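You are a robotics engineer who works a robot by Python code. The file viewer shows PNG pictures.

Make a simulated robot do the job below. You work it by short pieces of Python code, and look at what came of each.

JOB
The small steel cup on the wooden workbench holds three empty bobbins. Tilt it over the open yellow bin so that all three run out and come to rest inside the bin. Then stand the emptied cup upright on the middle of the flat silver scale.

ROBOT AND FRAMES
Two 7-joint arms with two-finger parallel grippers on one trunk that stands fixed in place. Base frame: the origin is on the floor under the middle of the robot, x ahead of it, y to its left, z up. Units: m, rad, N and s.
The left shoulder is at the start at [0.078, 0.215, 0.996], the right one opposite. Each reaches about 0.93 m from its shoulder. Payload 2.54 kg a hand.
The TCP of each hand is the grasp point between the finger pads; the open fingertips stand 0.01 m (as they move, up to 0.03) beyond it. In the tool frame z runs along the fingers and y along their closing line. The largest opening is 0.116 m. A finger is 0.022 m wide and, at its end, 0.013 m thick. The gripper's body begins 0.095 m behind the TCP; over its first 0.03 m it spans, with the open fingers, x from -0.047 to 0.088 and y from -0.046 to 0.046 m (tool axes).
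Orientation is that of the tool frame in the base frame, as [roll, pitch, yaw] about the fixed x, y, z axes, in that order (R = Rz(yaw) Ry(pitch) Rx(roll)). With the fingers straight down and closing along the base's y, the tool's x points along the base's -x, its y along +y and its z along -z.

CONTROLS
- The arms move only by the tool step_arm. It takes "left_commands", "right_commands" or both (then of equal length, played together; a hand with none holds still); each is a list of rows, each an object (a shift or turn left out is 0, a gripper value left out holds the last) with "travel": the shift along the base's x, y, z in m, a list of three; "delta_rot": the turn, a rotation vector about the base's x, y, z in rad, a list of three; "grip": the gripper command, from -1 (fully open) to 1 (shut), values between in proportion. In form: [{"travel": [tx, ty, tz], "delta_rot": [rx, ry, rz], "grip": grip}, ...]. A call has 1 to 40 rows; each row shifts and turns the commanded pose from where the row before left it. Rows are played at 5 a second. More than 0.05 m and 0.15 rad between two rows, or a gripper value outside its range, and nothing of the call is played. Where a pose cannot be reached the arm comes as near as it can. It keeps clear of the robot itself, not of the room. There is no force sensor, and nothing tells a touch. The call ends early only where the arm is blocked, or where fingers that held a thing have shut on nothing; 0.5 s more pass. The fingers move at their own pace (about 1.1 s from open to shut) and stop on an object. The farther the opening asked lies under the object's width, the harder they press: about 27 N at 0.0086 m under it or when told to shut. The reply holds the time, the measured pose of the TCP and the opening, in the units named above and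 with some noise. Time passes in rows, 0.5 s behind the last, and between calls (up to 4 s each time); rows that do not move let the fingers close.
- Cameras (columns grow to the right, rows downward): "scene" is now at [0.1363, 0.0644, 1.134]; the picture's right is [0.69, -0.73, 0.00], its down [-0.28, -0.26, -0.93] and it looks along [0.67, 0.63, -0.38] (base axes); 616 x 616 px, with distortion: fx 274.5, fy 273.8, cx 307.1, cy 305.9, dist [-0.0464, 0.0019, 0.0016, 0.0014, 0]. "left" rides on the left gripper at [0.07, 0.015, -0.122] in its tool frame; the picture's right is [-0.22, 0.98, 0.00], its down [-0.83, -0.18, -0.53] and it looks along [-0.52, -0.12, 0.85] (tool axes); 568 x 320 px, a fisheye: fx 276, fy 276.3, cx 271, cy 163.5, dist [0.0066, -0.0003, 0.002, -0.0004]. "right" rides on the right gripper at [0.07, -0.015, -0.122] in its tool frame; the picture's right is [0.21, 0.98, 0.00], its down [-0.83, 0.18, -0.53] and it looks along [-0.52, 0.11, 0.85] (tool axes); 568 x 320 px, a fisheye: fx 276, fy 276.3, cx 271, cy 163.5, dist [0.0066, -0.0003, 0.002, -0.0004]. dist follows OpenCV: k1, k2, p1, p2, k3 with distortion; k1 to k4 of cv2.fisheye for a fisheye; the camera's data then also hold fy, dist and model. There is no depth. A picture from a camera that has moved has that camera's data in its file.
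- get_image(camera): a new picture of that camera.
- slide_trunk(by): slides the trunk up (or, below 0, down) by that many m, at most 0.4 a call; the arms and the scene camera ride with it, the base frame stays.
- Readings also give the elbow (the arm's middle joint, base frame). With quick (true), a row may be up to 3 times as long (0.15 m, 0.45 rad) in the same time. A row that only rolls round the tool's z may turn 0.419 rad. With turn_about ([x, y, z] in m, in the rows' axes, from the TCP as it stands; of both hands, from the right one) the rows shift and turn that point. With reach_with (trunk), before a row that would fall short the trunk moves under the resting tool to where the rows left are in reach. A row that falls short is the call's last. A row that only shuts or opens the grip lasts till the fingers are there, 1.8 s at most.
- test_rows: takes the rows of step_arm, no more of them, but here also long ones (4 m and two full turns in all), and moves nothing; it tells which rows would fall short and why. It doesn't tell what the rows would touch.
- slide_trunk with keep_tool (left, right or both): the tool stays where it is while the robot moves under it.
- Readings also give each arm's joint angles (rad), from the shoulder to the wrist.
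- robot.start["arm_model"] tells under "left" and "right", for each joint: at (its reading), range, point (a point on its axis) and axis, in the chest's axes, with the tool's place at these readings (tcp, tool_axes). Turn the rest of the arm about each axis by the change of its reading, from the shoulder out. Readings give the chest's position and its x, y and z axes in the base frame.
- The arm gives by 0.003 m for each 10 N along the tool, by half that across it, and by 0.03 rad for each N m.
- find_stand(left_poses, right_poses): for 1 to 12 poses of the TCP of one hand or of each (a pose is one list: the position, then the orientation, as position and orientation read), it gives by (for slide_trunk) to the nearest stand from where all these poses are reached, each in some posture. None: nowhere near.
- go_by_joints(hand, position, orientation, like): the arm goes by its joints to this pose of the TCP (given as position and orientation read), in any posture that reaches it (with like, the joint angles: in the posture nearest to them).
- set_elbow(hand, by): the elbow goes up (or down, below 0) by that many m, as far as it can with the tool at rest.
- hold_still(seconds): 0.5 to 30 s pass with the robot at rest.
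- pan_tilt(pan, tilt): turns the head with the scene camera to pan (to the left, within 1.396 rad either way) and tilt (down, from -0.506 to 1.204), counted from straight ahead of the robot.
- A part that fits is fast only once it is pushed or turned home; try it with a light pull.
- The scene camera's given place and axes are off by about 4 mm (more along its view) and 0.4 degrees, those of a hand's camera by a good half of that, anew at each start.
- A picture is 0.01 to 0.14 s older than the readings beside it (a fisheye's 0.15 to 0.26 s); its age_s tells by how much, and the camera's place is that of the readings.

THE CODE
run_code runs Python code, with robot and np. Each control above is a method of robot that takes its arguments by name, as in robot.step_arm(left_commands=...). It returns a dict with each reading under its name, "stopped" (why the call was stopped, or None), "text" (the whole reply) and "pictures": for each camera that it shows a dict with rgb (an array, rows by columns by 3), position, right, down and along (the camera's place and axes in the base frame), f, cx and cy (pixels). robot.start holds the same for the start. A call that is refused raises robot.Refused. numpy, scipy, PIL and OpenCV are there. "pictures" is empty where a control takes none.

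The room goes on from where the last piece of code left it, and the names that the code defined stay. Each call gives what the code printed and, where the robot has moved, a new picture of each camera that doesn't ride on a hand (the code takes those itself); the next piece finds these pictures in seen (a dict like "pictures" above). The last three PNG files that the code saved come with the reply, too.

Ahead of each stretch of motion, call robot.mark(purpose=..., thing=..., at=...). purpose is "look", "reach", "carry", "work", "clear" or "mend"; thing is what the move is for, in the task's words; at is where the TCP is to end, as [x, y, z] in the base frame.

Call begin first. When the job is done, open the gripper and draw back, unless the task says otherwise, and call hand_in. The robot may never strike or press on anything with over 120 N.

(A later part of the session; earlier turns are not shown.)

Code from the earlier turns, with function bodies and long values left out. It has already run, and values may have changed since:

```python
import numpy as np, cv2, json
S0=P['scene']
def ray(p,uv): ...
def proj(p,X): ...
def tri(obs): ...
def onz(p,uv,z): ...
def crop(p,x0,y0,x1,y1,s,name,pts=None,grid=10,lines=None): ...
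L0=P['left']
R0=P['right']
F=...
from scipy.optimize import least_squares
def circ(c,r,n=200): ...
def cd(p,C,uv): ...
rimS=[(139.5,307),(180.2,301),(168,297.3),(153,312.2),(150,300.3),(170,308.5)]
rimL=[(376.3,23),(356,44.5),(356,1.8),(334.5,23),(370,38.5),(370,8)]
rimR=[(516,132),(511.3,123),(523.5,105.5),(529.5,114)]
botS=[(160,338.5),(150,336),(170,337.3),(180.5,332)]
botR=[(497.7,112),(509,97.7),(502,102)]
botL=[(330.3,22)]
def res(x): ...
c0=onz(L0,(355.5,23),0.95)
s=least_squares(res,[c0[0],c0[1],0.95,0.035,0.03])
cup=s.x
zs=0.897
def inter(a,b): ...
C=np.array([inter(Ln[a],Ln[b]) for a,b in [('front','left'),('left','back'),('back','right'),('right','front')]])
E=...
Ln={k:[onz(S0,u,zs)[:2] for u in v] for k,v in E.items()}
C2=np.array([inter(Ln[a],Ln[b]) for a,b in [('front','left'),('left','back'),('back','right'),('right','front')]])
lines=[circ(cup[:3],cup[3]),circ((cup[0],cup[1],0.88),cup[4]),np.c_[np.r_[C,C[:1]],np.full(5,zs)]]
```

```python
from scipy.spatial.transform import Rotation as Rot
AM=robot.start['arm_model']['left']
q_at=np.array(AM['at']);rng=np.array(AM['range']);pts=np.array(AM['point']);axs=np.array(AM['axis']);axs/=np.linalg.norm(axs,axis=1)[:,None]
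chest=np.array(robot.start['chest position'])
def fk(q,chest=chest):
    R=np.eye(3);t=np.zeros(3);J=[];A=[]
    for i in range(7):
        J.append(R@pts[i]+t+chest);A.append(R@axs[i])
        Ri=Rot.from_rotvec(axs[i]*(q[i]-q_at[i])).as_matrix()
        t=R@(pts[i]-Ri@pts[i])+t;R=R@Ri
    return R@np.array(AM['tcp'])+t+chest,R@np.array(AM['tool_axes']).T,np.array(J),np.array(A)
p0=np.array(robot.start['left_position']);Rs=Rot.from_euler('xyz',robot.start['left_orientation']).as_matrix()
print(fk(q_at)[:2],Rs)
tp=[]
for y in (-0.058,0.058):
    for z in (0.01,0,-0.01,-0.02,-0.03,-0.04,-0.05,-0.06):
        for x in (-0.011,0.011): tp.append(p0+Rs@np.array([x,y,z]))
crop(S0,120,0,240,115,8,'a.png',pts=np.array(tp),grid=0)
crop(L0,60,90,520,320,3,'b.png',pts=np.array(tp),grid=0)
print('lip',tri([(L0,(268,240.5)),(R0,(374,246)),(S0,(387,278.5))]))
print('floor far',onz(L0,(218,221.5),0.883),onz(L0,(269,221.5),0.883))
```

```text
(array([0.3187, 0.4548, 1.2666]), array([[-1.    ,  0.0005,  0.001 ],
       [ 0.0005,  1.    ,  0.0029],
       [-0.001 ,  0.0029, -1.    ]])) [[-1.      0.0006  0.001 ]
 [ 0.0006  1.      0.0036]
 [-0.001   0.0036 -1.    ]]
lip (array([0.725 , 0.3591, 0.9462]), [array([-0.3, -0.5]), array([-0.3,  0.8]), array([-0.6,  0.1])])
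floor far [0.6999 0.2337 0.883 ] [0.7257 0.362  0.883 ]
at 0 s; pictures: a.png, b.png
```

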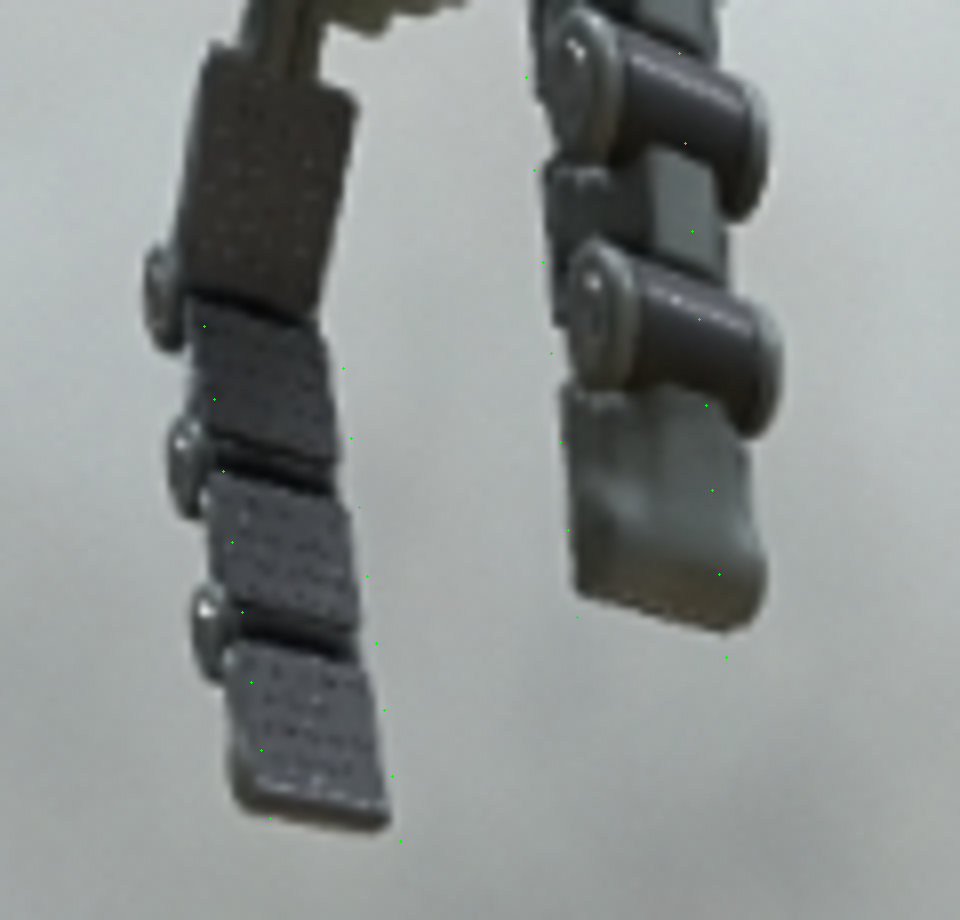

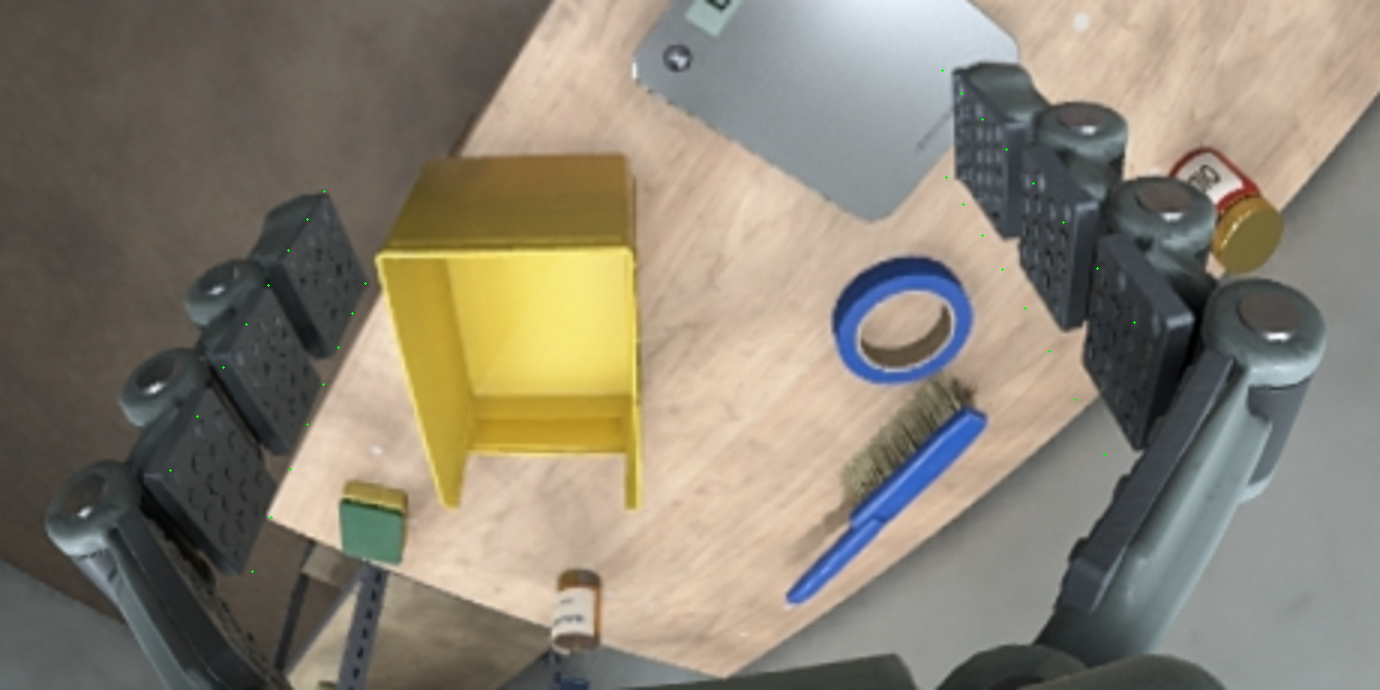

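```python
from scipy.spatial.transform import Slerp
D=np.deg2rad
def Rt(psi,phi,rho=0):
    psi,phi,rho=D(psi),D(phi),D(rho)
    z=np.array([np.cos(psi)*np.cos(phi),np.sin(psi)*np.cos(phi),-np.sin(phi)])
    x=np.array([np.cos(psi)*np.sin(phi),np.sin(psi)*np.sin(phi),np.cos(phi)])
    return np.stack([x,np.cross(z,x),z],1)@Rot.from_rotvec([0,0,rho]).as_matrix()
def rows_of(poses,start,grips=None):
    out=[];p,R=start
    for i,(p2,R2) in enumerate(poses):
        r={'travel':[float(v) for v in p2-p],'delta_rot':[float(v) for v in Rot.from_matrix(R2@R.T).as_rotvec()]}
        if grips is not None and grips[i] is not None: r['grip']=float(grips[i])
        out.append(r);p,R=p2,R2
    return out
def ik(p,R,q):
    q=q.copy()
    for _ in range(100):
        pc,Rc,J,A=fk(q)
        e=np.r_[p-pc,0.3*Rot.from_matrix(R@Rc.T).as_rotvec()]
        if np.linalg.norm(e)<1e-5:break
        Jm=np.r_[np.cross(A,pc-J).T,0.3*A.T]
        dq=Jm.T@np.linalg.solve(Jm@Jm.T+1e-5*np.eye(6),e)
        act=((q>=rng[:,1]-1e-6)&(dq>0))|((q<=rng[:,0]+1e-6)&(dq<0))
        Jm[:,act]=0
        dq=Jm.T@np.linalg.solve(Jm@Jm.T+1e-5*np.eye(6),e)
        q=np.clip(q+np.clip(dq,-.1,.1),rng[:,0],rng[:,1])
    return q,np.linalg.norm(e)
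def lin(a,b,n):
    s=Slerp([0,1],Rot.from_matrix([a[1],b[1]]))
    return [(a[0]+(b[0]-a[0])*t,s(t).as_matrix()) for t in np.linspace(0,1,n+1)[1:]]
TH=22;H=0.039
for psi in (20,30,40):
  for sg in (1,-1):
    G=np.array([cup[0],cup[1],0.88+H]);Rg=Rt(psi,TH);f=np.array([np.cos(D(psi)),np.sin(D(psi)),0])
    keys=[(G-0.06*f+[0,0,0.055],Rg),(G,Rg),(G+[0.02,0,0.12],Rg),(np.array([0.50,0.43,1.08]),Rt(15,TH)),(np.array([0.59,0.335,1.07]),Rt(10,25,60*sg)),(np.array([0.6,0.33,1.07]),Rt(10,25,160*sg)),(np.array([0.59,0.335,1.08]),Rt(10,25,60*sg)),(np.array([0.48,0.52,1.07]),Rt(30,TH)),(np.array([0.458,0.56,0.897+H]),Rt(30,TH))]
    r=robot.test_rows(left_commands=rows_of(keys,(p0,Rs)))
    print(psi,sg,r['text'])
    q=q_at.copy();a=(p0,Rs)
    for k in keys:
        for p,R in lin(a,k,20): q,e=ik(p,R,q)
        a=k;print('   ',np.round(q,2),round(e,4),np.round(fk(q)[2][3],2))
```

```text
20 1 left hand would fall short: row 1, 2, 3, 4, 5, 6, 7, 8, 9 (row 1: the arm would meet the robot's body; short by 0.292 m and 2.548 rad; another posture of the arm reaches the last pose; with reach_with the robot looks for a place from which the rows are in reach)
    [ 2.97  0.24  1.36  2.36  1.59  1.36 -2.51] 0.0 [0.13 0.32 1.33]
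    [ 2.92  0.4   1.6   2.33  1.82  1.26 -2.65] 0.0 [0.15 0.37 1.3 ]
    [ 2.91  0.07  1.57  2.24  1.67  1.22 -2.22] 0.0 [0.16 0.26 1.33]
    [ 2.92 -0.4   2.2   2.31  1.96  0.83 -1.9 ] 0.0 [0.16 0.09 1.31]
    [ 2.95 -0.4   2.57  2.16  2.01  0.57 -2.84] 0.0038 [0.16 0.09 1.31]
    [ 2.84 -0.4   2.57  1.79  0.75  0.48 -3.  ] 0.1446 [0.19 0.09 1.3 ]
    [ 2.96 -0.4   2.57  2.15  1.96  0.56 -2.79] 0.0034 [0.15 0.09 1.31]
    [ 2.97 -0.21  2.23  2.26  2.16  0.54 -2.1 ] 0.0 [0.15 0.16 1.33]
    [ 2.62  0.03  2.15  2.34  2.51  0.98 -2.48] 0.0 [0.26 0.24 1.29]
20 -1 left hand would fall short: row 1, 2, 3, 4, 5, 6, 7, 8, 9 (row 1: the arm would meet the robot's body; short by 0.292 m and 2.548 rad; another posture of the arm reaches the last pose; with reach_with the robot looks for a place from which the rows are in reach)
    [ 2.97  0.24  1.36  2.36  1.59  1.36 -2.51] 0.0 [0.13 0.32 1.33]
    [ 2.92  0.4   1.6   2.33  1.82  1.26 -2.65] 0.0 [0.15 0.37 1.3 ]
    [ 2.91  0.07  1.57  2.24  1.67  1.22 -2.22] 0.0 [0.16 0.26 1.33]
    [ 2.92 -0.4   2.2   2.31  1.96  0.83 -1.9 ] 0.0 [0.16 0.09 1.31]
    [ 2.95 -0.4   2.57  2.16  2.01  0.57 -0.75] 0.0039 [0.16 0.09 1.31]
    [ 2.92 -0.4   2.57  2.14  2.01  0.57  1.02] 0.0071 [0.17 0.09 1.31]
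    [ 2.96 -0.4   2.57  2.15  1.96  0.56 -0.69] 0.0035 [0.15 0.09 1.31]
    [ 2.76 -0.34  2.06  2.26  2.09  0.75 -1.89] 0.0 [0.21 0.11 1.3 ]
    [ 2.46 -0.06  2.06  2.34  2.5   1.09 -2.31] 0.0 [0.31 0.21 1.26]
30 1 left hand would fall short: row 1, 2, 3, 4, 5, 6, 7, 8, 9 (row 1: the arm would meet the robot's body; short by 0.282 m and 2.356 rad; another posture of the arm reaches the last pose; with reach_with the robot looks for a place from which the rows are in reach)
    [ 2.16  0.31  1.28  2.5   2.03  2.01 -2.26] 0.0 [0.35 0.34 1.18]
    [ 2.11  0.29  1.59  2.43  2.29  1.83 -2.26] 0.0 [0.36 0.33 1.17]
    [ 2.19  0.06  1.28  2.33  2.07  1.75 -1.93] 0.0 [0.36 0.26 1.2 ]
    [ 1.59 -0.4   0.94  2.31  2.38  1.9  -1.21] 0.0 [0.41 0.09 1.01]
    [ 1.22 -0.39  0.55  2.17  2.6   1.9  -1.76] 0.0 [0.39 0.09 0.9 ]
    [ 1.05 -0.05  0.2   2.14  2.86  2.01 -3.  ] 0.0253 [0.39 0.2  0.84]
    [ 1.26 -0.4   0.56  2.15  2.57  1.9  -1.77] 0.0 [0.39 0.09 0.91]
    [ 1.52 -0.25  0.95  2.26  2.42  1.75 -1.11] 0.0 [0.42 0.15 0.99]
    [ 1.32 -0.2   1.3   2.34  2.8   1.7  -1.27] 0.0 [0.42 0.16 0.92]
30 -1 left hand would fall short: row 1, 2, 3, 4, 5, 6, 7, 8, 9 (row 1: the arm would meet the robot's body; short by 0.282 m and 2.356 rad; another posture of the arm reaches the last pose; with reach_with the robot looks for a place from which the rows are in reach)
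    [ 2.16  0.31  1.28  2.5   2.03  2.01 -2.26] 0.0 [0.35 0.34 1.18]
    [ 2.11  0.29  1.59  2.43  2.29  1.83 -2.26] 0.0 [0.36 0.33 1.17]
    [ 2.19  0.06  1.28  2.33  2.07  1.75 -1.93] 0.0 [0.36 0.26 1.2 ]
    [ 1.59 -0.4   0.94  2.31  2.38  1.9  -1.21] 0.0 [0.41 0.09 1.01]
    [ 1.23 -0.4   0.56  2.17  2.59  1.89  0.33] 0.0 [0.39 0.09 0.9 ]
    [ 1.21 -0.4   0.54  2.14  2.6   1.86  2.1 ] 0.0 [0.39 0.09 0.9 ]
    [ 1.14 -0.19  0.39  2.15  2.78  2.01  0.56] 0.0 [0.4  0.16 0.87]
    [ 1.18  0.08  0.68  2.26  2.77  2.   -0.68] 0.0 [0.41 0.25 0.88]
    [ 1.22 -0.17  1.23  2.34  2.86  1.73 -1.17] 0.0 [0.41 0.17 0.88]
40 1 left hand would fall short: row 1, 2, 3, 6 (row 1: the arm would meet the robot's body; short by 0.27 m and 2.164 rad; another posture of the arm reaches the last pose; with reach_with the robot looks for a place from which the rows are in reach)
    [ 1.92  0.27  1.24  2.51  2.2   2.01 -1.95] 0.0285 [0.39 0.33 1.12]
    [ 1.45  0.17  1.5   2.51  2.78  2.01 -1.58] 0.0016 [0.42 0.29 0.96]
    [ 1.63  0.15  1.07  2.41  2.43  2.01 -1.43] 0.0 [0.42 0.29 1.02]
    [ 1.56 -0.38  0.91  2.31  2.41  1.92 -1.19] 0.0 [0.41 0.1  1.  ]
    [ 1.22 -0.39  0.55  2.17  2.6   1.9  -1.76] 0.0 [0.39 0.09 0.9 ]
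    [ 1.05 -0.05  0.2   2.14  2.86  2.01 -3.  ] 0.0253 [0.39 0.2  0.84]
    [ 1.26 -0.4   0.56  2.15  2.57  1.9  -1.77] 0.0 [0.39 0.09 0.91]
    [ 1.52 -0.25  0.95  2.26  2.42  1.75 -1.11] 0.0 [0.42 0.15 0.99]
    [ 1.32 -0.2   1.3   2.34  2.8   1.7  -1.27] 0.0 [0.42 0.16 0.92]
40 -1 left hand would fall short: row 1, 2, 3 (row 1: the arm would meet the robot's body; short by 0.27 m and 2.164 rad; another posture of the arm reaches the last pose; with reach_with the robot looks for a place from which the rows are in reach)
    [ 1.92  0.27  1.24  2.51  2.2   2.01 -1.95] 0.0285 [0.39 0.33 1.12]
    [ 1.45  0.17  1.5   2.51  2.78  2.01 -1.58] 0.0016 [0.42 0.29 0.96]
    [ 1.63  0.15  1.07  2.41  2.43  2.01 -1.43] 0.0 [0.42 0.29 1.02]
    [ 1.56 -0.38  0.91  2.31  2.41  1.92 -1.19] 0.0 [0.41 0.1  1.  ]
    [ 1.23 -0.4   0.56  2.17  2.59  1.89  0.33] 0.0 [0.39 0.09 0.9 ]
    [ 1.21 -0.4   0.54  2.14  2.6   1.86  2.1 ] 0.0 [0.39 0.09 0.9 ]
    [ 1.14 -0.19  0.39  2.15  2.78  2.01  0.56] 0.0 [0.4  0.16 0.87]
    [ 1.18  0.08  0.68  2.26  2.77  2.   -0.68] 0.0 [0.41 0.25 0.88]
    [ 1.22 -0.17  1.23  2.34  2.86  1.73 -1.17] 0.0 [0.41 0.17 0.88]
at 0 s; pictures: scene
```

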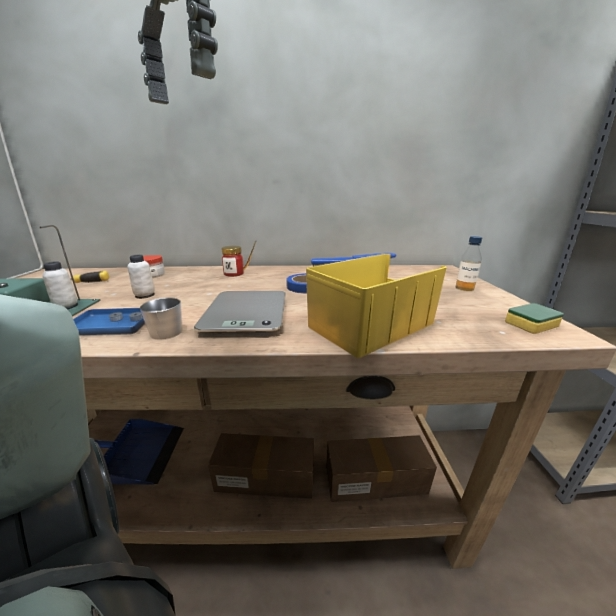

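```python
print({k:v for k,v in r.items() if k!='pictures'})
def postures(p,R,n=150,seed=0):
    rs=np.random.RandomState(seed);out=[]
    for _ in range(n):
        q,e=ik(p,R,rs.uniform(rng[:,0],rng[:,1]))
        if e<1e-4 and all(np.abs(q-o).max()>0.35 for o in out): out.append(q)
    return sorted(out,key=lambda q:(q[5]>0,q[0]))
for nm,k in [('g0',(G,Rt(0,TH))),('g20',(G,Rt(20,TH))),('pour',(np.array([0.6,0.33,1.07]),Rt(-10,25))),('scale',(np.array([0.458,0.56,0.936]),Rt(0,TH)))]:
    print(nm)
    for q in postures(*k,n=60): print('  ',np.round(q,2),np.round(fk(q)[2][3],2))
```

```text
{'stopped': None, 'text': "left hand would fall short: row 1, 2, 3 (row 1: the arm would meet the robot's body; short by 0.27 m and 2.164 rad; another posture of the arm reaches the last pose; with reach_with the robot looks for a place from which the rows are in reach)", 'left hand would fall short': "row 1, 2, 3 (row 1: the arm would meet the robot's body; short by 0.27 m and 2.164 rad; another posture of the arm reaches the last pose; with reach_with the robot looks for a place from which the rows are in reach)"}
g0
   [-0.48  0.58  1.6   2.08  1.63 -1.51  2.65] [-0.05  0.42  0.75]
   [ 0.11  0.58  1.58  2.08  1.33 -2.01  2.61] [0.11 0.42 0.72]
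   [ 2.28  0.54  1.54  2.08 -1.33 -2.01  0.58] [0.3  0.41 1.19]
   [ 2.61  2.57 -1.54  2.08  1.65 -1.47  2.65] [-0.06  0.42  0.75]
   [ 2.92  0.53  1.55  2.08 -1.66 -1.45  0.54] [0.14 0.41 1.28]
   [-1.06  0.56  1.61  2.08 -1.19  1.02 -0.6 ] [-0.17  0.42  0.86]
   [ 0.07  0.58  1.58  2.08 -1.79  1.98 -0.53] [0.1  0.42 0.72]
   [ 2.3   0.54  1.54  2.08  1.8   1.99 -2.56] [0.29 0.41 1.19]
   [ 2.6   2.57 -1.54  2.08 -1.49  1.46 -0.49] [-0.07  0.42  0.75]
g20
   [-0.47  0.48  1.56  2.33  1.27 -1.4   2.98] [-0.06  0.4   0.73]
   [ 0.25  0.47  1.53  2.33  0.97 -1.99  2.7 ] [0.15 0.39 0.7 ]
   [ 2.08  0.39  1.55  2.33 -0.97 -1.99  0.81] [0.35 0.37 1.15]
   [ 2.68  0.39  1.58  2.33 -1.25 -1.47  0.55] [0.22 0.37 1.28]
   [-1.15  0.48  1.59  2.33 -1.68  0.79 -0.02] [-0.2   0.39  0.87]
   [-0.58  0.49  1.56  2.33 -1.83  1.3  -0.13] [-0.09  0.4   0.75]
   [-0.01  0.47  1.54  2.33 -2.04  1.79 -0.32] [0.08 0.39 0.69]
   [ 2.09  0.39  1.55  2.33  2.16  1.98 -2.34] [0.35 0.37 1.15]
pour
   [-1.15  1.73  1.67  2.07  1.29 -1.   -2.54] [0.15 0.56 1.03]
   [-0.32  1.79  0.75  2.07  1.36 -0.84 -2.49] [0.12 0.55 1.08]
   [ 0.08  2.56 -0.14  2.07  2.64 -0.03  3.  ] [0.07 0.41 1.29]
   [ 0.1   2.43 -0.07  2.07  1.72 -0.16 -2.44] [0.07 0.44 1.26]
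   [ 0.93  0.59  0.14  2.07  0.79 -1.83 -3.  ] [0.32 0.41 0.84]
   [ 1.05  1.22 -0.38  2.07  1.17 -1.28 -2.64] [0.2  0.54 0.95]
   [ 1.34  1.35 -0.75  2.07  1.24 -1.13 -2.58] [0.17 0.55 0.99]
   [ 2.96 -0.12  2.57  2.07 -1.39 -0.76  1.19] [0.16 0.18 1.34]
   [-1.15  1.73  1.67  2.07 -1.85  1.    0.6 ] [0.15 0.56 1.03]
   [-0.61  1.75  1.07  2.07 -1.81  0.91  0.63] [0.13 0.56 1.06]
   [ 0.05  2.02  0.24  2.07 -1.68  0.58  0.72] [0.09 0.53 1.15]
   [ 0.08  2.57 -0.15  2.07 -0.39  0.03 -0.25] [0.07 0.41 1.29]
   [ 0.09  2.54 -0.13  2.07 -0.95  0.05  0.29] [0.07 0.42 1.28]
   [ 0.1   2.41 -0.06  2.07 -1.45  0.18  0.72] [0.07 0.45 1.26]
   [ 0.91  0.87 -0.03  2.07 -2.16  1.6   0.32] [0.27 0.48 0.87]
   [ 0.98  0.37  0.25  2.07 -2.54  1.97 -0.04] [0.36 0.35 0.83]
   [ 1.74  1.4  -1.2   2.07 -1.86  1.04  0.59] [0.15 0.56 1.02]
   [ 2.96 -0.13  2.56  2.07  1.76  0.76 -1.95] [0.16 0.18 1.34]
   [ 2.96  1.31 -2.57  2.07 -1.76  0.78  0.67] [0.11 0.55 1.09]
scale
   [-0.57  0.89  1.19  2.09  1.4  -1.06  3.  ] [-0.03  0.5   0.82]
   [ 0.09  2.57 -1.04  2.09 -1.58 -0.7   0.6 ] [0.06 0.42 1.28]
   [ 0.44  2.4  -1.06  2.09 -1.84 -0.38  0.68] [-0.02  0.46  1.22]
   [ 0.6   0.41  1.09  2.09  0.79 -2.    2.54] [0.26 0.37 0.74]
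   [ 1.45  2.16 -1.43  2.09  1.81 -0.4   2.97] [-0.1   0.52  1.02]
   [ 1.86  0.11  1.63  2.09 -0.77 -2.01  1.1 ] [0.41 0.27 1.09]
   [ 2.73  0.34  2.01  2.09 -1.33 -1.21  0.67] [0.21 0.35 1.29]
   [ 2.75  2.3  -2.01  2.09  1.34 -1.18  2.97] [0.   0.49 0.79]
   [-1.15  0.99  1.45  2.09 -1.56  0.7  -0.1 ] [-0.08  0.52  0.92]
   [ 0.09  0.66  1.04  2.09 -2.    1.57 -0.3 ] [0.11 0.44 0.73]
   [ 0.09  2.56 -1.04  2.09  1.56  0.7  -2.55] [0.06 0.42 1.28]
   [ 0.55  0.43  1.08  2.09 -2.31  1.96 -0.56] [0.25 0.38 0.74]
   [ 0.56  2.36 -1.09  2.09  1.14  0.28 -2.35] [-0.04  0.47  1.2 ]
   [ 0.74  2.3  -1.13  2.09  0.68  0.17 -1.95] [-0.06  0.49  1.16]
   [ 0.98  2.23 -1.22  2.09 -0.54  0.15 -0.82] [-0.08  0.5   1.11]
   [ 1.23  2.18 -1.32  2.09 -1.13  0.27 -0.31] [-0.09  0.51  1.06]
   [ 1.66  2.15 -1.53  2.09 -1.44  0.51 -0.13] [-0.1   0.52  0.98]
   [ 1.87  0.11  1.63  2.09  2.37  2.01 -2.04] [0.41 0.27 1.1 ]
at 0 s; pictures: none, as the robot has not moved
```

```python
def test(poses,start):
    return robot.test_rows(left_commands=rows_of(poses,start))['text']
for psi in (0,15,30):
    Rg=Rt(psi,TH);f=np.array([np.cos(D(psi)),np.sin(D(psi)),0])
    pre=(G-0.06*f+[0,0,0.055],Rg)
    print('psi',psi,'lin',test(lin((p0,Rs),pre,30)+[(G,Rg)],(p0,Rs)))
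    for nm,qs in [('flip',[2.9,0.5,1.55,2.1,-1.6,-1.45,0.5]),('noflip',[2.9,0.5,1.55,2.1,1.5,1.45,-2.6])]:
        q,e=ik(*pre,np.array(qs));print('  ',nm,q,e)
        path=[fk(q_at+(q-q_at)*t)[:2] for t in np.linspace(0,1,31)[1:]]
        print('     ',test(path+[(G,Rg)],(p0,Rs)))
        if psi==15:
            for p,R in path[2::3]: print('        ',p,R[:,2],R[:,0])
```

```text
psi 0 lin left hand would fall short: row 3, 7, 8, 9, 10, 11, 12, 13, 14, 15, 16, 17, 18, 19, 20, 21, 22, 23, 24, 25, 26, 27, 28, 29, 30, 31 (row 3: the arm would meet the robot's body; short by 0.01 m and 0.087 rad; another posture of the arm reaches the last pose; with reach_with the robot looks for a place from which the rows are in reach)
   flip [ 2.9644  0.4451  1.3467  2.0388 -1.7976 -1.6044  0.633 ] 9.396337359922253e-10
      every row is in reach
   noflip [ 2.967   0.4447  1.3469  2.0392  1.3426  1.6021 -2.5086] 5.261787014657878e-09
      every row is in reach
psi 15 lin left hand would fall short: row 4, 7, 8, 9, 10, 11, 12, 13, 14, 15, 16, 17, 18, 19, 20, 21, 22, 23, 24, 25, 26, 27, 28, 29, 30, 31 (row 4: the arm would meet the robot's body; short by 0.009 m and 0.087 rad; another posture of the arm reaches the last pose; with reach_with the robot looks for a place from which the rows are in reach)
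   flip [ 2.9233  0.3017  1.339   2.2807 -1.6067 -1.4698  0.6286] 1.2813595508776644e-08
      every row is in reach
         [0.2881 0.5626 1.2331] [-0.047   0.2588 -0.9648] [-0.9987  0.0068  0.0504]
         [0.2398 0.6568 1.2123] [-0.1468  0.489  -0.8598] [-0.9781  0.0582  0.2001]
         [0.1915 0.7315 1.2013] [-0.2279  0.6739 -0.7028] [-0.8979  0.1337  0.4194]
         [0.1575 0.7859 1.1918] [-0.2341  0.8123 -0.5343] [-0.726   0.2195  0.6517]
         [0.1448 0.8193 1.1733] [-0.1415  0.9039 -0.4036] [-0.4651  0.2992  0.8332]
         [0.1521 0.8291 1.1387] [ 0.0386  0.9374 -0.3462] [-0.1578  0.3479  0.9242]
         [0.1726 0.8105 1.089 ] [ 0.2715  0.891  -0.3638] [0.1304 0.3405 0.9312]
         [0.1979 0.7602 1.0341] [ 0.5149  0.7483 -0.4182] [0.3364 0.2723 0.9015]
         [0.2204 0.6809 0.9904] [ 0.7321  0.5169 -0.4436] [0.4183 0.1727 0.8917]
         [0.2351 0.5842 0.974 ] [ 0.8956  0.24   -0.3746] [0.3618 0.097  0.9272]
   noflip [ 2.9322  0.2998  1.3406  2.2812  1.5311  1.461  -2.5132] 1.1922939994755319e-08
      every row is in reach
         [0.3201 0.4697 1.2282] [ 0.0906 -0.1364 -0.9865] [-0.9101  0.3908 -0.1376]
         [0.3209 0.4815 1.1926] [ 0.2007 -0.2562 -0.9456] [-0.664   0.6741 -0.3236]
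         [0.3211 0.4918 1.1604] [ 0.327  -0.3452 -0.8797] [-0.3212  0.8349 -0.447 ]
         [0.3204 0.5023 1.1313] [ 0.4625 -0.3934 -0.7945] [ 0.0334  0.9032 -0.4279]
         [0.3178 0.5141 1.1048] [ 0.5981 -0.394  -0.6979] [ 0.3125  0.9165 -0.2496]
         [0.3121 0.5278 1.0799] [ 0.7226 -0.3441 -0.5995] [0.4587 0.8875 0.0435]
         [0.302  0.5431 1.0553] [ 0.8246 -0.246  -0.5095] [0.4696 0.7998 0.3739]
         [0.2863 0.559  1.03  ] [ 0.8929 -0.1072 -0.4373] [0.4011 0.6306 0.6644]
         [0.264  0.5735 1.003 ] [ 0.9186  0.0601 -0.3907] [0.3404 0.3823 0.859 ]
         [0.2351 0.5842 0.974 ] [ 0.8956  0.24   -0.3746] [0.3618 0.097  0.9272]
psi 30 lin left hand would fall short: row 5, 23, 24, 25, 26, 27, 28, 29, 30, 31 (row 5: the arm would meet the robot's body; short by 0.005 m and 0.052 rad; another posture of the arm reaches the last pose; with reach_with the robot looks for a place from which the rows are in reach)
   flip [ 2.9026  0.1311  1.3993  2.499  -1.3663 -1.2813  0.636 ] 8.531929749974669e-07
      every row is in reach
   noflip [ 2.9189  0.1285  1.4033  2.4994  1.7717  1.265  -2.5099] 6.908524381936964e-07
      every row is in reach
at 0 s; pictures: scene
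```

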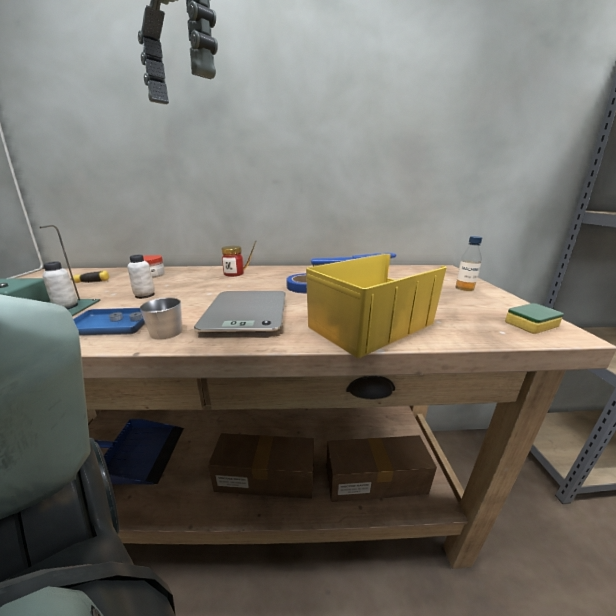

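```python
PSI=15;Rg=Rt(PSI,TH);f=np.array([np.cos(D(PSI)),np.sin(D(PSI)),0])
pre=(G-0.045*f+[0,0,0.06],Rg)
qpre,e=ik(*pre,np.array([2.9,0.5,1.55,2.1,1.5,1.45,-2.6]));print(qpre)
def reach(t):
    c=pre[0]+[-0.005,-0.02,0.11]
    p=(1-t)**2*p0+2*t*(1-t)*c+t*t*pre[0]
    return p,fk(q_at+(qpre-q_at)*t)[1]
def ease(n,a=0.2):
    t=(np.arange(n)+.5)/n;v=np.minimum(1,np.minimum(t,1-t)/a);return np.cumsum(v)/v.sum()
rp=[reach(t) for t in ease(30,0.15)]
rw=rows_of(rp,(p0,Rs));print(max(np.linalg.norm(r['delta_rot']) for r in rw),sum(np.linalg.norm(r['delta_rot']) for r in rw))
print(test(rp+[(G,Rg)],(p0,Rs)))
for pp in (-20,-10,0,10):
    keys=[reach(t) for t in np.linspace(0,1,16)[1:]]+[(G,Rg),(G+[0.02,-0.01,0.11],Rg),(np.array([0.48,0.43,1.08]),Rt((pp+PSI)/2,TH)),(np.array([0.59,0.31,1.075]),Rt(pp,TH)),(np.array([0.59,0.31,1.08]),Rt(pp,28,-80)),(np.array([0.6,0.31,1.07]),Rt(pp,25,-160)),(np.array([0.59,0.335,1.09]),Rt(pp,25,-70)),(np.array([0.48,0.52,1.07]),Rt(5,TH)),(np.array([0.458,0.56,0.897+H]),Rt(5,TH)),(np.array([0.40,0.555,1.01]),Rt(5,TH))]
    print(pp,test(keys,(p0,Rs)))
    q=q_at.copy();a=(p0,Rs)
    for i,k in enumerate(keys):
        for p,R in lin(a,k,10): q,e=ik(p,R,q)
        a=k
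        if pp==-10: print('   ',np.round(q,2),round(e,4),np.round(fk(q)[2][3],2))
```

```text
[ 2.9145  0.2811  1.3842  2.2722  1.562   1.4406 -2.4818]
0.171330297977663 3.7818334760003136
every row is in reach
-20 left hand would fall short: row 20, 21 (row 20: the arm would meet the robot's body; short by 0.004 m and 1.03 rad; another posture of the arm reaches the last pose; with reach_with the robot looks for a place from which the rows are in reach)
-10 left hand would fall short: row 19, 20, 21, 22, 23 (row 19: the arm would meet the robot's body; short by 0.158 m and 0.209 rad; another posture of the arm reaches the last pose; with reach_with the robot looks for a place from which the rows are in reach)
    [ 2.97 -0.05  1.98  1.18  0.29  1.98  1.81] 0.0 [0.15 0.22 1.34]
    [ 2.97 -0.02  1.91  1.25  0.38  1.95  1.48] 0.0 [0.15 0.23 1.34]
    [2.97 0.02 1.84 1.32 0.46 1.93 1.14] 0.0 [0.14 0.24 1.34]
    [2.97 0.06 1.77 1.39 0.54 1.91 0.82] 0.0 [0.14 0.25 1.34]
    [2.97 0.1  1.71 1.45 0.62 1.88 0.5 ] 0.0 [0.14 0.27 1.34]
    [2.97 0.14 1.65 1.52 0.7  1.86 0.19] 0.0 [0.14 0.28 1.33]
    [ 2.97  0.18  1.59  1.58  0.78  1.83 -0.13] 0.0 [0.14 0.3  1.33]
    [ 2.97  0.21  1.54  1.65  0.86  1.8  -0.43] 0.0 [0.14 0.31 1.33]
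    [ 2.97  0.24  1.49  1.73  0.95  1.77 -0.73] 0.0 [0.14 0.32 1.33]
    [ 2.97  0.27  1.45  1.81  1.03  1.73 -1.03] 0.0 [0.13 0.33 1.32]
    [ 2.97  0.28  1.42  1.9   1.12  1.68 -1.33] 0.0 [0.13 0.33 1.32]
    [ 2.97  0.29  1.39  1.99  1.22  1.63 -1.62] 0.0 [0.13 0.34 1.32]
    [ 2.97  0.3   1.38  2.08  1.31  1.56 -1.91] 0.0 [0.13 0.34 1.32]
    [ 2.97  0.29  1.38  2.18  1.42  1.48 -2.19] 0.0 [0.13 0.33 1.32]
    [ 2.96  0.27  1.39  2.27  1.54  1.39 -2.48] 0.0 [0.13 0.33 1.32]
    [ 2.93  0.43  1.58  2.27  1.72  1.3  -2.64] 0.0 [0.14 0.38 1.3 ]
    [ 2.91  0.12  1.56  2.22  1.61  1.29 -2.27] 0.0 [0.16 0.27 1.33]
    [ 2.8  -0.33  1.98  2.28  1.82  1.21 -1.96] 0.0 [0.2  0.12 1.31]
    [ 2.81 -0.4   2.36  2.14  1.95  1.07 -1.91] 0.0 [0.2  0.09 1.3 ]
    [ 2.96 -0.26  2.52  2.07  1.68  0.83 -0.39] 0.0 [0.16 0.14 1.33]
    [ 2.95 -0.21  2.57  2.09  1.81  0.79  0.86] 0.0 [0.16 0.15 1.33]
    [ 2.84 -0.33  2.34  2.05  1.78  1.02 -0.6 ] 0.0 [0.19 0.12 1.31]
    [ 2.79 -0.07  1.94  2.1   1.78  1.17 -2.03] 0.0 [0.21 0.21 1.32]
    [ 2.65  0.26  1.99  2.14  1.95  1.26 -2.46] 0.0 [0.24 0.32 1.29]
    [ 2.79  0.12  1.78  2.19  1.72  1.32 -2.29] 0.0 [0.2  0.28 1.32]
0 left hand would fall short: row 18, 19, 20, 21, 22, 23 (row 18: the arm would meet the robot's body; short by 0.029 m and 0.017 rad; another posture of the arm reaches the last pose; with reach_with the robot looks for a place from which the rows are in reach)
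10 left hand would fall short: row 18, 19, 20, 21, 22, 23 (row 18: the arm would meet the robot's body; short by 0.053 m and 0.0 rad; another posture of the arm reaches the last pose; with reach_with the robot looks for a place from which the rows are in reach)
at 0 s; pictures: scene
```

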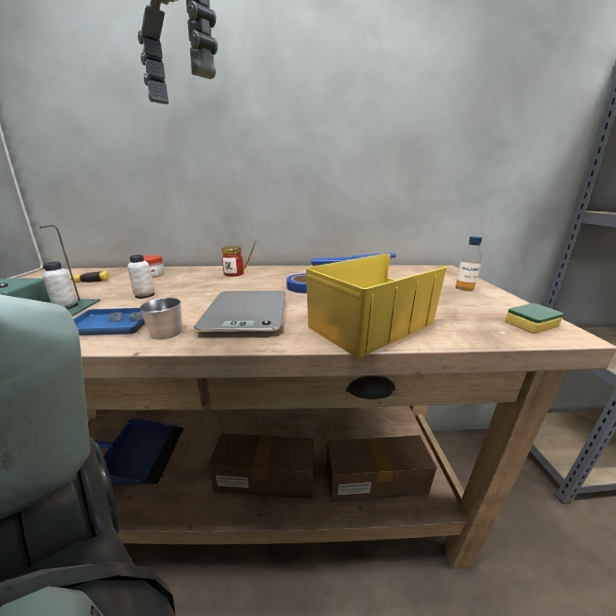

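```python
PSI=0;Rg=Rt(PSI,TH);f=np.array([np.cos(D(PSI)),np.sin(D(PSI)),0])
pre=(G-0.045*f+[0,0,0.06],Rg)
qpre,e=ik(*pre,np.array([2.9,0.5,1.55,2.1,1.5,1.45,-2.6]));print(qpre)
rp=[reach(t) for t in ease(34,0.12)]
rw=rows_of(rp,(p0,Rs));print(max(np.linalg.norm(r['delta_rot']) for r in rw),sum(np.linalg.norm(r['delta_rot']) for r in rw))
print(test(rp+[(G,Rg)],(p0,Rs)))
# shorter turn: yaw and pitch together
def reach2(t,ex=1.0):
    return reach(t)[0],Rt(0,90+(TH-90)*t**ex,-180*(1-t))
print(Rot.from_matrix(reach2(0)[1]@Rs.T).as_rotvec(), reach2(.3)[1][:,0],reach(.3)[1][:,0])
for ex in (1,1.4):
    rp2=[reach2(t,ex) for t in ease(30,0.12)]
    rw=rows_of(rp2,(p0,Rs));print(max(np.linalg.norm(r['delta_rot']) for r in rw),sum(np.linalg.norm(r['delta_rot']) for r in rw))
    print(test(rp2+[(G,Rg)],(p0,Rs)))
for pp in (-30,-38,-45):
    keys=[reach2(t) for t in np.linspace(0,1,16)[1:]]+[(G,Rg),(G+[0.02,-0.01,0.11],Rg),(np.array([0.48,0.43,1.08]),Rt(pp*.65,TH)),(np.array([0.59,0.30,1.075]),Rt(pp,TH)),(np.array([0.59,0.30,1.08]),Rt(pp,28,-80)),(np.array([0.6,0.30,1.07]),Rt(pp,22,-165)),(np.array([0.59,0.335,1.09]),Rt(pp,25,-70)),(np.array([0.48,0.52,1.07]),Rt(-15,TH)),(np.array([0.458,0.56,0.897+H]),Rt(-15,TH)),(np.array([0.40,0.575,1.01]),Rt(-15,TH))]
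    print(pp,test(keys,(p0,Rs)))
    q=q_at.copy();a=(p0,Rs)
    for i,k in enumerate(keys):
        for p,R in lin(a,k,10): q,e=ik(p,R,q)
        a=k
        if pp==-38: print('   ',np.round(q,2),round(e,4),np.round(fk(q)[2][3],2))
```

```text
[ 2.9598  0.4207  1.3879  2.0436  1.3617  1.5741 -2.4815]
0.1454219156749268 3.838558631666479
every row is in reach
[-0.0036  0.001   0.0006] [-0.5509  0.809  -0.2049] [-0.3173  0.8466 -0.4272]
0.1269850755039709 3.357545916460683
every row is in reach
0.1331473621390317 3.3744923351403173
every row is in reach
-30 every row is in reach
-38 every row is in reach
    [ 2.97 -0.11  1.95  1.24  0.29  1.89  1.85] 0.0 [0.15 0.19 1.34]
    [ 2.97 -0.13  1.87  1.36  0.37  1.79  1.55] 0.0 [0.14 0.19 1.34]
    [ 2.97 -0.14  1.8   1.46  0.44  1.7   1.25] 0.0 [0.14 0.18 1.34]
    [ 2.97 -0.14  1.74  1.56  0.51  1.63  0.96] 0.0 [0.14 0.19 1.34]
    [ 2.97 -0.13  1.69  1.64  0.58  1.56  0.65] 0.0 [0.14 0.19 1.34]
    [ 2.97 -0.1   1.64  1.71  0.66  1.5   0.34] 0.0 [0.14 0.2  1.34]
    [ 2.97 -0.07  1.59  1.78  0.74  1.46  0.03] 0.0 [0.14 0.21 1.34]
    [ 2.97 -0.04  1.55  1.83  0.82  1.43 -0.29] 0.0 [0.14 0.22 1.34]
    [ 2.97  0.01  1.51  1.88  0.9   1.41 -0.6 ] 0.0 [0.14 0.24 1.34]
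    [ 2.97  0.07  1.48  1.93  0.99  1.41 -0.93] 0.0 [0.14 0.26 1.34]
    [ 2.97  0.13  1.45  1.96  1.07  1.42 -1.24] 0.0 [0.14 0.28 1.34]
    [ 2.97  0.19  1.43  1.99  1.15  1.44 -1.56] 0.0 [0.13 0.3  1.33]
    [ 2.97  0.27  1.41  2.02  1.22  1.47 -1.87] 0.0 [0.13 0.33 1.32]
    [ 2.97  0.34  1.4   2.03  1.29  1.52 -2.18] 0.0 [0.13 0.35 1.31]
    [ 2.97  0.42  1.39  2.04  1.36  1.57 -2.48] 0.0 [0.13 0.38 1.3 ]
    [ 2.93  0.53  1.55  2.08  1.48  1.44 -2.6 ] 0.0 [0.14 0.41 1.28]
    [ 2.92  0.26  1.54  2.04  1.44  1.49 -2.3 ] 0.0 [0.15 0.32 1.32]
    [ 2.8  -0.01  1.98  2.    1.52  1.54 -2.13] 0.0 [0.2  0.23 1.32]
    [ 2.68 -0.16  2.29  1.89  1.68  1.49 -2.05] 0.0 [0.25 0.18 1.3 ]
    [ 2.7  -0.18  2.29  1.83  1.57  1.44 -0.55] 0.0 [0.24 0.17 1.3 ]
    [ 2.7  -0.11  2.35  1.86  1.65  1.42  0.83] 0.0 [0.24 0.19 1.31]
    [ 2.69 -0.09  2.25  1.77  1.57  1.49 -0.75] 0.0 [0.24 0.2  1.3 ]
    [ 2.81  0.15  1.94  1.88  1.52  1.41 -2.1 ] 0.0 [0.2  0.28 1.32]
    [ 2.7   0.45  1.98  1.89  1.57  1.39 -2.43] 0.0 [0.22 0.38 1.27]
    [ 2.82  0.36  1.78  1.87  1.43  1.52 -2.3 ] 0.0 [0.18 0.36 1.3 ]
-45 every row is in reach
at 0 s; pictures: scene
```

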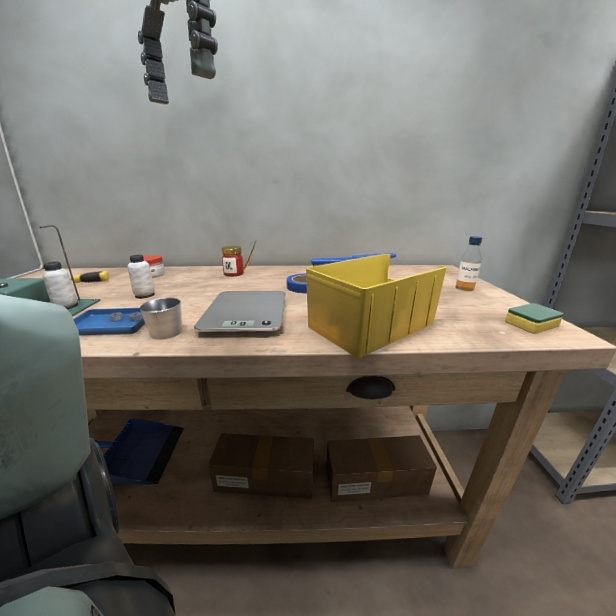

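```python
def state(r):
    return np.array(r['left_position']),Rot.from_euler('xyz',r['left_orientation']).as_matrix()
def gv(w): return 1-w/0.058
cmd=(p0,Rs)
def go(poses,grips=None):
    global cmd,last
    last=robot.step_arm(left_commands=rows_of(poses,cmd,grips))
    cmd=poses[-1];p,R=state(last)
    print(last['text']);print('stopped',last['stopped'],'err',p-cmd[0],Rot.from_matrix(R@cmd[1].T).as_rotvec())
    return last
rp2=[reach2(t,1.25) for t in ease(28,0.12)]
t=test(rp2,cmd);print(t)
assert t.startswith('every')
robot.mark(purpose='reach',thing='small steel cup',at=[float(v) for v in G])
go(rp2,[None]*12+[gv(0.094)]+[None]*15)
L1=robot.get_image(camera='left')['pictures']['left']
crop(L1,0,0,568,320,2,'a.png',lines=lines,grid=0)
```

```text
every row is in reach
t: 6.1
left_position: [0.2471, 0.5998, 0.9798]
left_orientation: [3.137, -1.192, 0.009]
left_opening: 0.0942
left_joint angles: [2.806, 0.449, 1.361, 2.046, 1.449, 1.719, -2.503]
left_elbow: [0.174, 0.3853, 1.287]
right_position: [0.3338, 0.0029, 1.2661]
right_orientation: [3.14, 0.0, 3.141]
right_opening: 0.1159
right_joint angles: [2.96, 0.106, -2.1, 1.119, -0.232, 2.009, -2.21]
right_elbow: [0.149, -0.2334, 1.3389]
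left joints allow a turn about the tool's z of: [0.524, -5.411]
trunk travel left (down, up): [-0.232, 0.057]
chest position: [0.0483, -0.0003, 0.996]
chest axes: [[1.0, 0.0, 0.0001], [0.0, 1.0, 0.0001], [-0.0001, -0.0001, 1.0]]
head pan, tilt: [0.756, 0.389]
stopped None err [-0.0009  0.0001  0.0008] [-0.0017 -0.0052  0.0047]
at 6 s; pictures: scene, a.png
```

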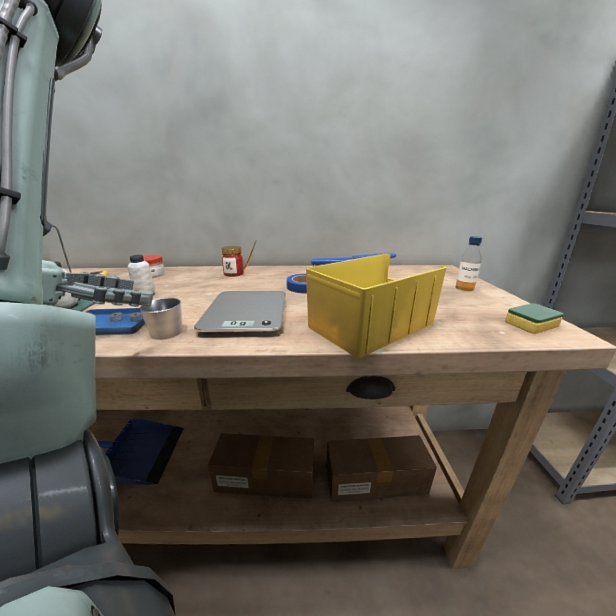

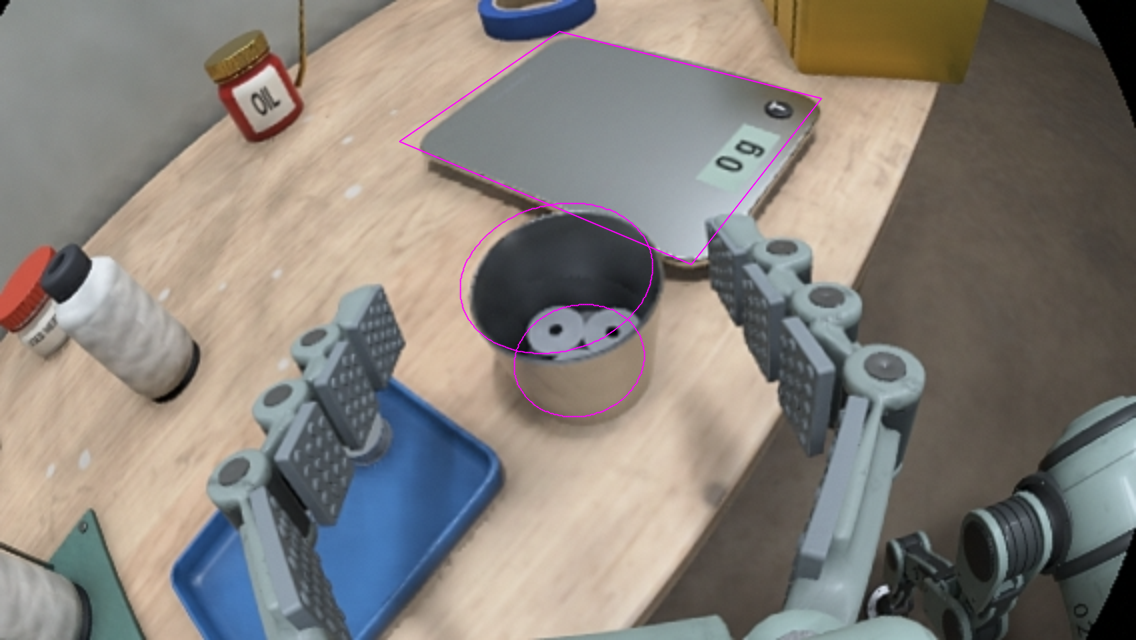

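```python
r=robot.get_image(camera='left');L1=r['pictures']['left'];S1=seen['scene'];print(r['text'])
crop(L1,225,90,405,220,7,'a.png')
crop(L1,330,10,500,130,7,'b.png')
crop(L1,130,60,270,200,7,'c.png')
```

```text
taken
at 6 s; pictures: a.png, b.png, c.png
```

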